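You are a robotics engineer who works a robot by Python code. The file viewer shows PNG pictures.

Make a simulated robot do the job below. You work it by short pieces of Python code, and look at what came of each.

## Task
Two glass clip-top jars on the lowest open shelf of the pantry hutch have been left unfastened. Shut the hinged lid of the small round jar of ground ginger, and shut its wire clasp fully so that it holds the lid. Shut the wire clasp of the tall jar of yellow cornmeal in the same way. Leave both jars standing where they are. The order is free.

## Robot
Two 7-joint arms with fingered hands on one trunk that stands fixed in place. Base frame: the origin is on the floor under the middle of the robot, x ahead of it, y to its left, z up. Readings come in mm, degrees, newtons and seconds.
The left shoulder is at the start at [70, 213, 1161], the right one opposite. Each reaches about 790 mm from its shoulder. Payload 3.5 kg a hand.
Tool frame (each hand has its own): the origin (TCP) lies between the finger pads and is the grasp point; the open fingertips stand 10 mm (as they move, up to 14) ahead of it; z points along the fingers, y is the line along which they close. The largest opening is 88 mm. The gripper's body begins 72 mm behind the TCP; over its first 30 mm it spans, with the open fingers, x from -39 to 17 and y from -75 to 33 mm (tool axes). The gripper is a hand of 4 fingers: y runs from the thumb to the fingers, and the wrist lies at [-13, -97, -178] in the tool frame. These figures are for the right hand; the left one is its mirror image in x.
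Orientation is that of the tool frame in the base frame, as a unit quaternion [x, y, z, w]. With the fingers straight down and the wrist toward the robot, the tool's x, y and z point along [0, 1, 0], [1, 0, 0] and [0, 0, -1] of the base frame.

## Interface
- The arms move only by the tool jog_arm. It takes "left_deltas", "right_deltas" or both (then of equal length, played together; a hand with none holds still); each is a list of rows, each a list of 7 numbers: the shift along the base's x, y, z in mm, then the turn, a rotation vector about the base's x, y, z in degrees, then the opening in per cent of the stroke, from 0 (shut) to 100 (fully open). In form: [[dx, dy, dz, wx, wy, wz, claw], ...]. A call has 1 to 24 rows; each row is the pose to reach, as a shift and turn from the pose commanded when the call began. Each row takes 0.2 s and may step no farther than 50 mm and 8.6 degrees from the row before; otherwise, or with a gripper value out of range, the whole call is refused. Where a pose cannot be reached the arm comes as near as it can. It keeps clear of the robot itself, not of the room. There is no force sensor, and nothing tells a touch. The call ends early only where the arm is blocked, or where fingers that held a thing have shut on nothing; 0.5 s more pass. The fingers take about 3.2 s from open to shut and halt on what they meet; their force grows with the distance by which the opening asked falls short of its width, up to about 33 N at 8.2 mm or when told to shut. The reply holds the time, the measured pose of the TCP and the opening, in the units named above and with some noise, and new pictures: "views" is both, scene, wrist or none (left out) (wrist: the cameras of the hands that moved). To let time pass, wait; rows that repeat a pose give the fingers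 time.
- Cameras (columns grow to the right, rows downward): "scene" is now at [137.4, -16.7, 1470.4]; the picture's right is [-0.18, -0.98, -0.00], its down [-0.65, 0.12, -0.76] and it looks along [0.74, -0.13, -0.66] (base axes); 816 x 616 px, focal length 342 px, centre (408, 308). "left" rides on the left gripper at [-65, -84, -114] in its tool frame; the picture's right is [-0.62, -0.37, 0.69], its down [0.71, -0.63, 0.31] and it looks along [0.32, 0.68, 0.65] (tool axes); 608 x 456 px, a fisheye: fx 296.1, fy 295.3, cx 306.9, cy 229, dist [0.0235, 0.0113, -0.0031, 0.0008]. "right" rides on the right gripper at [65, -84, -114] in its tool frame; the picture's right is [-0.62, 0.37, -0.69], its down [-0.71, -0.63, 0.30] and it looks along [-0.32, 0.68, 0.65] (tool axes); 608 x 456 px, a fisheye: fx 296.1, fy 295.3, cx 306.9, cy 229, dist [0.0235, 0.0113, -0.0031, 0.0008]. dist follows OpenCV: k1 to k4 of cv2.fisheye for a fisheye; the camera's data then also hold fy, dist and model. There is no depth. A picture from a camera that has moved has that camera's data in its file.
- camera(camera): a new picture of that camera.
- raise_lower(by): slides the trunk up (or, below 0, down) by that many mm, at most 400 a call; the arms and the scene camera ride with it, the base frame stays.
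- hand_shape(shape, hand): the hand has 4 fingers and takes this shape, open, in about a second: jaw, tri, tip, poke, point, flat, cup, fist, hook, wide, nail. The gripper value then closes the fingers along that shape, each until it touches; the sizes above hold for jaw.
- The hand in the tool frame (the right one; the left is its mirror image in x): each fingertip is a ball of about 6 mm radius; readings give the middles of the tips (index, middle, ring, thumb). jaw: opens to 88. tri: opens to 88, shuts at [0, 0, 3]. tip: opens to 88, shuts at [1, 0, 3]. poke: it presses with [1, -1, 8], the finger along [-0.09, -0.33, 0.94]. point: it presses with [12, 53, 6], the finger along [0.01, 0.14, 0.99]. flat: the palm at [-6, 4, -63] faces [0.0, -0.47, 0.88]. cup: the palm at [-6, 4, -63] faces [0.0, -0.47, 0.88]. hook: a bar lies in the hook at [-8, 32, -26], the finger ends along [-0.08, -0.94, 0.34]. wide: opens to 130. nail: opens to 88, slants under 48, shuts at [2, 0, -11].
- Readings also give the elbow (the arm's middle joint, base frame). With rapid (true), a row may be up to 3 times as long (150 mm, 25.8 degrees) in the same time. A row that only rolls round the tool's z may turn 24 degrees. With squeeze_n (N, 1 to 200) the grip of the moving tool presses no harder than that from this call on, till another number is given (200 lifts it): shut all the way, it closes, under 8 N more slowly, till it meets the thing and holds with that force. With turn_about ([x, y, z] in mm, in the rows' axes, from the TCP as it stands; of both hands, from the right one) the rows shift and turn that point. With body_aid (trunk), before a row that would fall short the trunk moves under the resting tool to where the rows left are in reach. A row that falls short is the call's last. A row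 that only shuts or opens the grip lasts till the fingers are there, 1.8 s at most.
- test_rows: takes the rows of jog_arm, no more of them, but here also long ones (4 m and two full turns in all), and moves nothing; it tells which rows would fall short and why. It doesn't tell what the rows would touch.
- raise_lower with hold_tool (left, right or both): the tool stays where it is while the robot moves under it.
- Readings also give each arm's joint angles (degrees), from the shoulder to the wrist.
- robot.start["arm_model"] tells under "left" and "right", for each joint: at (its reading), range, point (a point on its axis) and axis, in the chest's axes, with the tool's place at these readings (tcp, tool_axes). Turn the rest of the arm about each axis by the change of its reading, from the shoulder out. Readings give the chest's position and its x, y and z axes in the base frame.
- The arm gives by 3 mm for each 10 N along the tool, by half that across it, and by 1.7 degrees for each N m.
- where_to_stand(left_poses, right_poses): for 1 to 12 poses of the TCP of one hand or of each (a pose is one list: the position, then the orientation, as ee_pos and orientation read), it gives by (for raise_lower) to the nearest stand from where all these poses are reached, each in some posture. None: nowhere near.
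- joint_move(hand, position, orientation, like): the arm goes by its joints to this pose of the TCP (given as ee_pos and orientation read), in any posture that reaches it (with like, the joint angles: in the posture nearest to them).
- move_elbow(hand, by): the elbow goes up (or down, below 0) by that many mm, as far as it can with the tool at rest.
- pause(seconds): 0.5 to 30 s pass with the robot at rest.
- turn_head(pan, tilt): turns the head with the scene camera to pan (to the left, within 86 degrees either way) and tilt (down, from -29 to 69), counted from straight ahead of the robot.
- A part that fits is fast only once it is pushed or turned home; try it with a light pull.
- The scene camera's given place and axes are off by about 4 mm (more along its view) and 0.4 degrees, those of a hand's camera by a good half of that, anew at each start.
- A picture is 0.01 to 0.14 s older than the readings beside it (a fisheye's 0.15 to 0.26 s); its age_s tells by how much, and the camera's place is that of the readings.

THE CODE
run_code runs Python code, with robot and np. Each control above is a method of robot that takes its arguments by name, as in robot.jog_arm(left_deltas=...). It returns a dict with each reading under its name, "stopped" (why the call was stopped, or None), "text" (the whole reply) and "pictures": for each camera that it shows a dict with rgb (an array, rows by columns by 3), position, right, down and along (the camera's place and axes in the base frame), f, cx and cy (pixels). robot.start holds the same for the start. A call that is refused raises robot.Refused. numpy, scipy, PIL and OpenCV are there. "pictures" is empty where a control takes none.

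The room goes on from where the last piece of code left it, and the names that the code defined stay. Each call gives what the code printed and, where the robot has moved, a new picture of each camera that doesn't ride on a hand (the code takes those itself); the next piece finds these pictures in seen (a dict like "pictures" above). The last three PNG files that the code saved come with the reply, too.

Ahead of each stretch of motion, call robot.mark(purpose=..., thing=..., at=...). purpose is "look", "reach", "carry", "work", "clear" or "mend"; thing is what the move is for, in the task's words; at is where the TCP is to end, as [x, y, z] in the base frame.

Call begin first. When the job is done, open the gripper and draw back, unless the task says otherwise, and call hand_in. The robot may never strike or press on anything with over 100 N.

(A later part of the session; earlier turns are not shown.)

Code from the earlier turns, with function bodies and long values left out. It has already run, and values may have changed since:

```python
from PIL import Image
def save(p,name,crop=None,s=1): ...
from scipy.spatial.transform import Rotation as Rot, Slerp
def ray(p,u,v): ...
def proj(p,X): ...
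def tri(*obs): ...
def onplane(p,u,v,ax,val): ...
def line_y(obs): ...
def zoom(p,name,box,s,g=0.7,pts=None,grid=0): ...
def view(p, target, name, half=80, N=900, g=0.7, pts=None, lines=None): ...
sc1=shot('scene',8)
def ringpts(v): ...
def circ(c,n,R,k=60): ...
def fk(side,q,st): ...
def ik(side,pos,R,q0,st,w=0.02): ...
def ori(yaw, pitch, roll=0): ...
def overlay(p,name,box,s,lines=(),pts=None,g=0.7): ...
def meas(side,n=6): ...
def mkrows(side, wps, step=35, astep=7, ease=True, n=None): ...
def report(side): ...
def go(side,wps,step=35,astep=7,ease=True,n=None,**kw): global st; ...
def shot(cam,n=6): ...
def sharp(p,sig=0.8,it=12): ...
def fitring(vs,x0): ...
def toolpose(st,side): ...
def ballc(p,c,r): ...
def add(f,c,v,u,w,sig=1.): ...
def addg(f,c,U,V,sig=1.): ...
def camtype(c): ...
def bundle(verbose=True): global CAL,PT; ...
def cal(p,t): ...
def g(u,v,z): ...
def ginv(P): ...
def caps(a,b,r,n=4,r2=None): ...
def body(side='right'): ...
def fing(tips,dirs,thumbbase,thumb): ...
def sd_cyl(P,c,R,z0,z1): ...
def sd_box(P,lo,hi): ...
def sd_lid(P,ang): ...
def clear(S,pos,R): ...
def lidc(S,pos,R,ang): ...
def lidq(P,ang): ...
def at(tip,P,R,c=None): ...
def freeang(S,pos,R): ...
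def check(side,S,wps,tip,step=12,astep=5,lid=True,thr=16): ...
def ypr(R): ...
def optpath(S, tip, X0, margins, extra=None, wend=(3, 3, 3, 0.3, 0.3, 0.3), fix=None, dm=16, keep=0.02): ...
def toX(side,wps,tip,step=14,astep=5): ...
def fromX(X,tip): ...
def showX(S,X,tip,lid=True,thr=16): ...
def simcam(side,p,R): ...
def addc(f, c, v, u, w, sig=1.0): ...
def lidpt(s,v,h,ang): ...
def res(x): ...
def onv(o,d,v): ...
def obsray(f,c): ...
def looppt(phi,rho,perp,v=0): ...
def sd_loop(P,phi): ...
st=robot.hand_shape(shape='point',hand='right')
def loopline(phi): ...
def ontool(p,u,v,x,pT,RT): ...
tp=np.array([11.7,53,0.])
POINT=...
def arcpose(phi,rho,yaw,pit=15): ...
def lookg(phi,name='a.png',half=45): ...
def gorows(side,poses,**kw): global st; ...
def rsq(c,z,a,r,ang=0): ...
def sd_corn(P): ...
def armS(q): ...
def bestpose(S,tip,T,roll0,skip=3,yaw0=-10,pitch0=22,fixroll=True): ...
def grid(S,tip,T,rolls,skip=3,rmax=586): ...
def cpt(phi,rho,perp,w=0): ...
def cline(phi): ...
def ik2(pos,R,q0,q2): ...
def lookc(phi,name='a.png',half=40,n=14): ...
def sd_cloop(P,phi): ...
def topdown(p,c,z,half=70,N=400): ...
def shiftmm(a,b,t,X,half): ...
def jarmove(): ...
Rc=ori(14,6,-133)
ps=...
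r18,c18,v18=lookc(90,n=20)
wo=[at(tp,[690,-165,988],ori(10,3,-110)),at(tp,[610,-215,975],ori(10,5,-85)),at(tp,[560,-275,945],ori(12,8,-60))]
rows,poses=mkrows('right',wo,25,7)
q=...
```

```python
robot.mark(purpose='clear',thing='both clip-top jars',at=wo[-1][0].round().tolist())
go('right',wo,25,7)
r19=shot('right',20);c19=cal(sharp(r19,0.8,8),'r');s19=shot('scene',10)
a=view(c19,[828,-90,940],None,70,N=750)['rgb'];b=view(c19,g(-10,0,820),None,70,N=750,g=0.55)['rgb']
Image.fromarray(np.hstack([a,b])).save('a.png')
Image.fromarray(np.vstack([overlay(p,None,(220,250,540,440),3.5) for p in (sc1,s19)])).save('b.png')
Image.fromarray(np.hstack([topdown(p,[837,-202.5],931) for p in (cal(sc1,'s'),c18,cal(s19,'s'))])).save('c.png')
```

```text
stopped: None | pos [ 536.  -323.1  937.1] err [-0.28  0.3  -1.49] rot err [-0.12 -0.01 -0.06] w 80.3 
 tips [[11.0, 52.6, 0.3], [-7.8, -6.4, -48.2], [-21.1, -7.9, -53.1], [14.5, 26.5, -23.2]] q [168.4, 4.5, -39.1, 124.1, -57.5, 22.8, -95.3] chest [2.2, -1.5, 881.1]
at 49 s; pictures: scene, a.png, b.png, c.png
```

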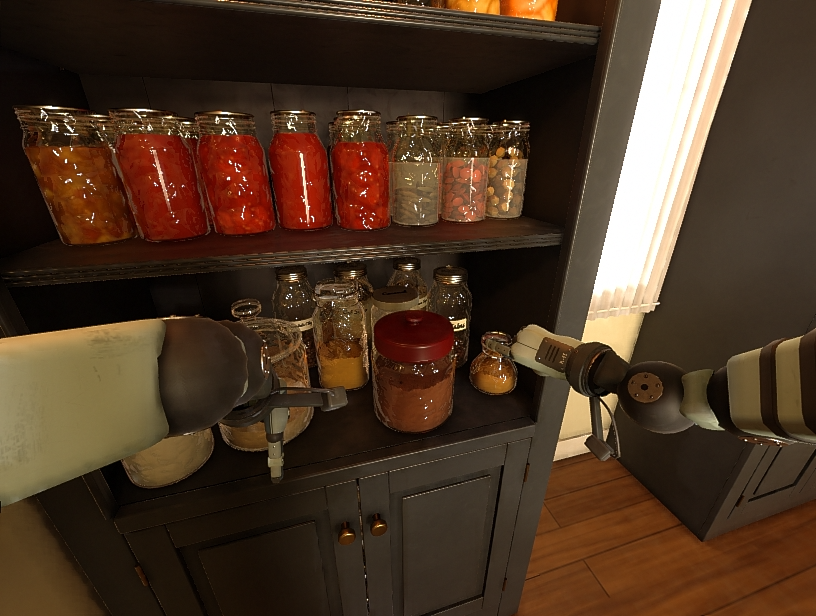

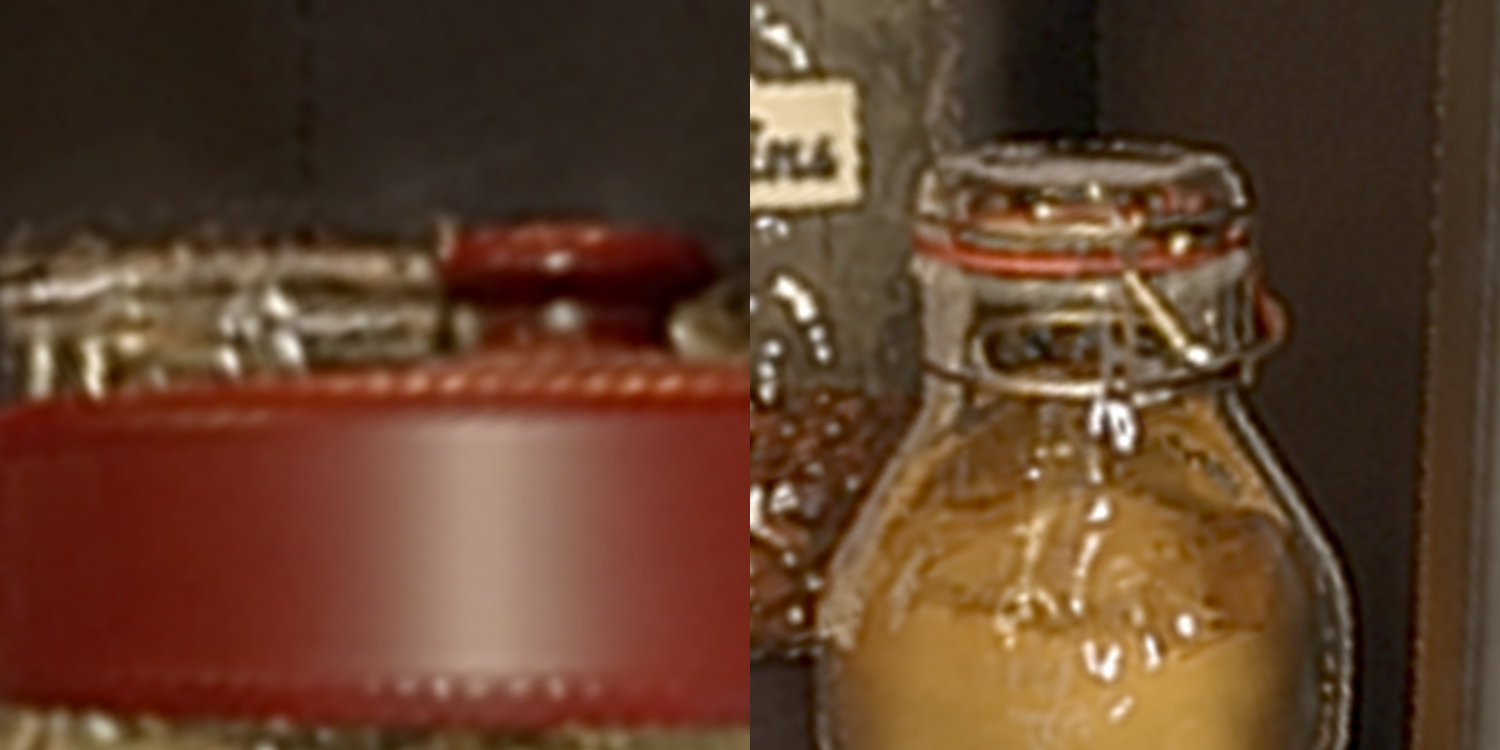

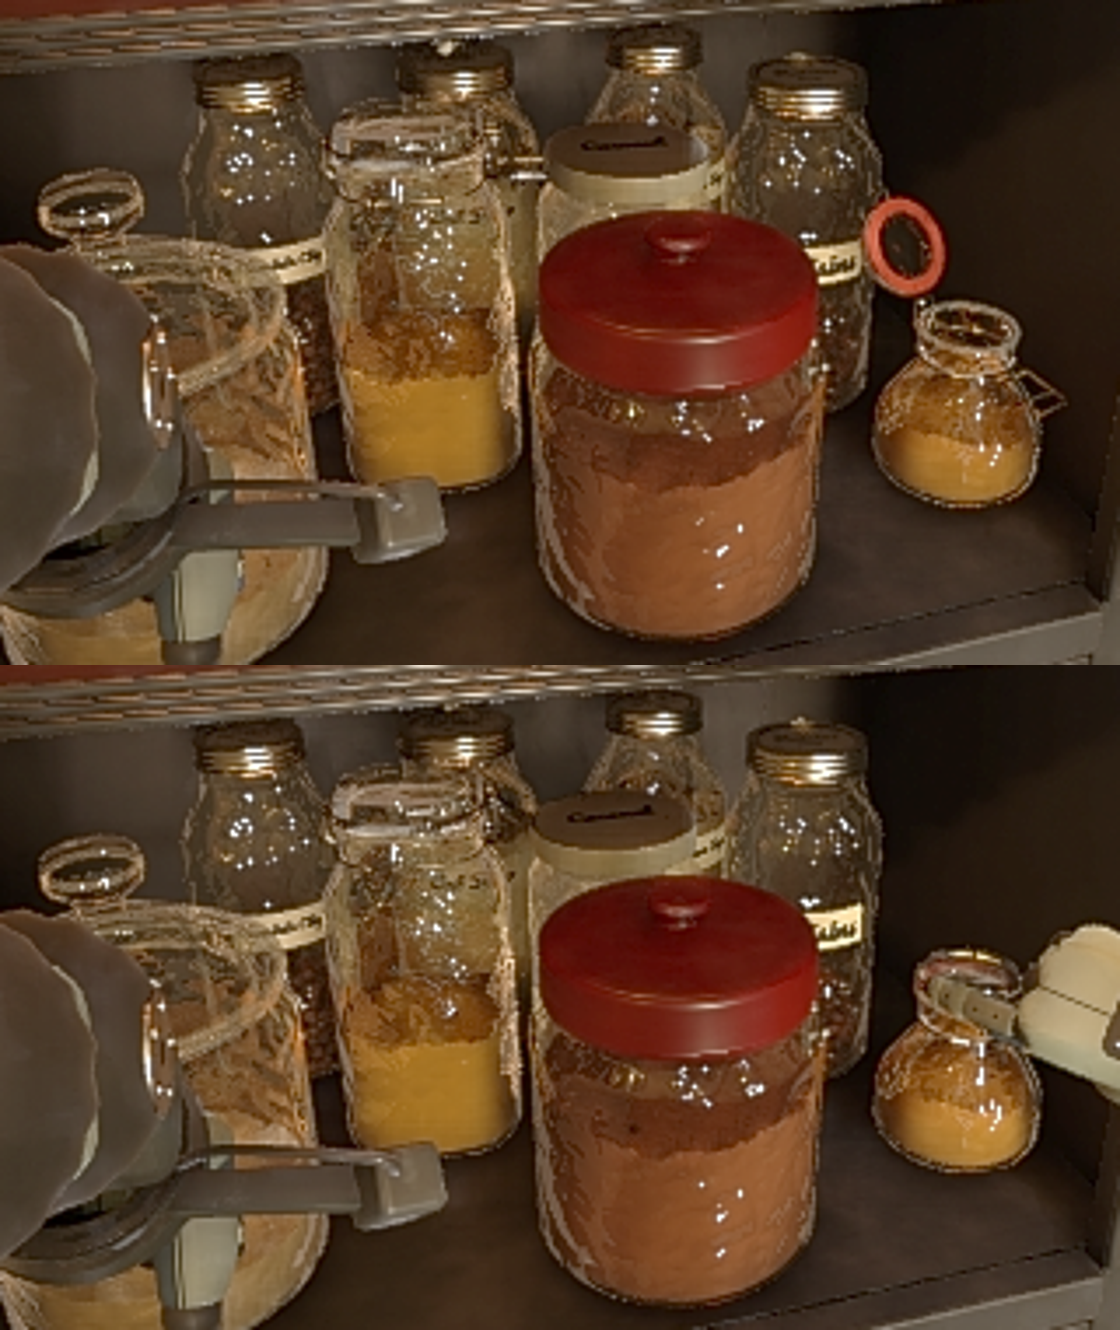

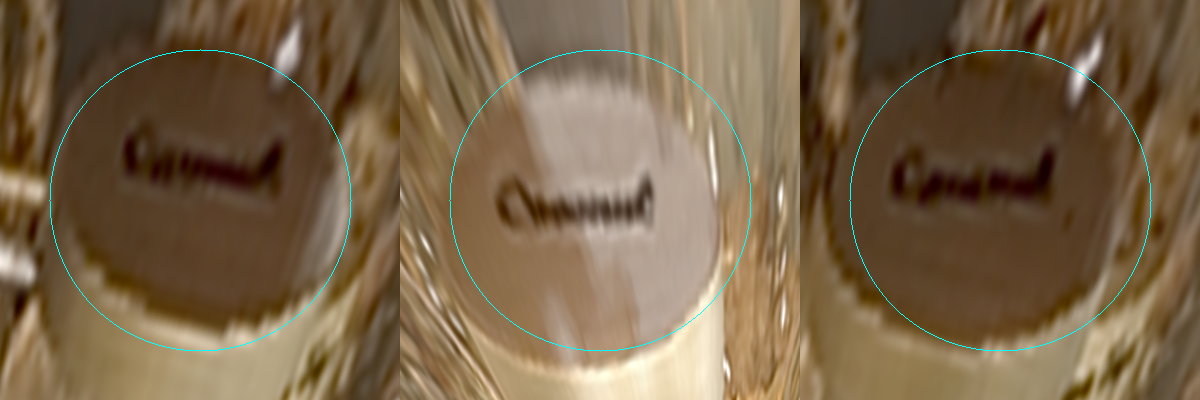

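Request:
hand_in()

```text
Handed in.
```

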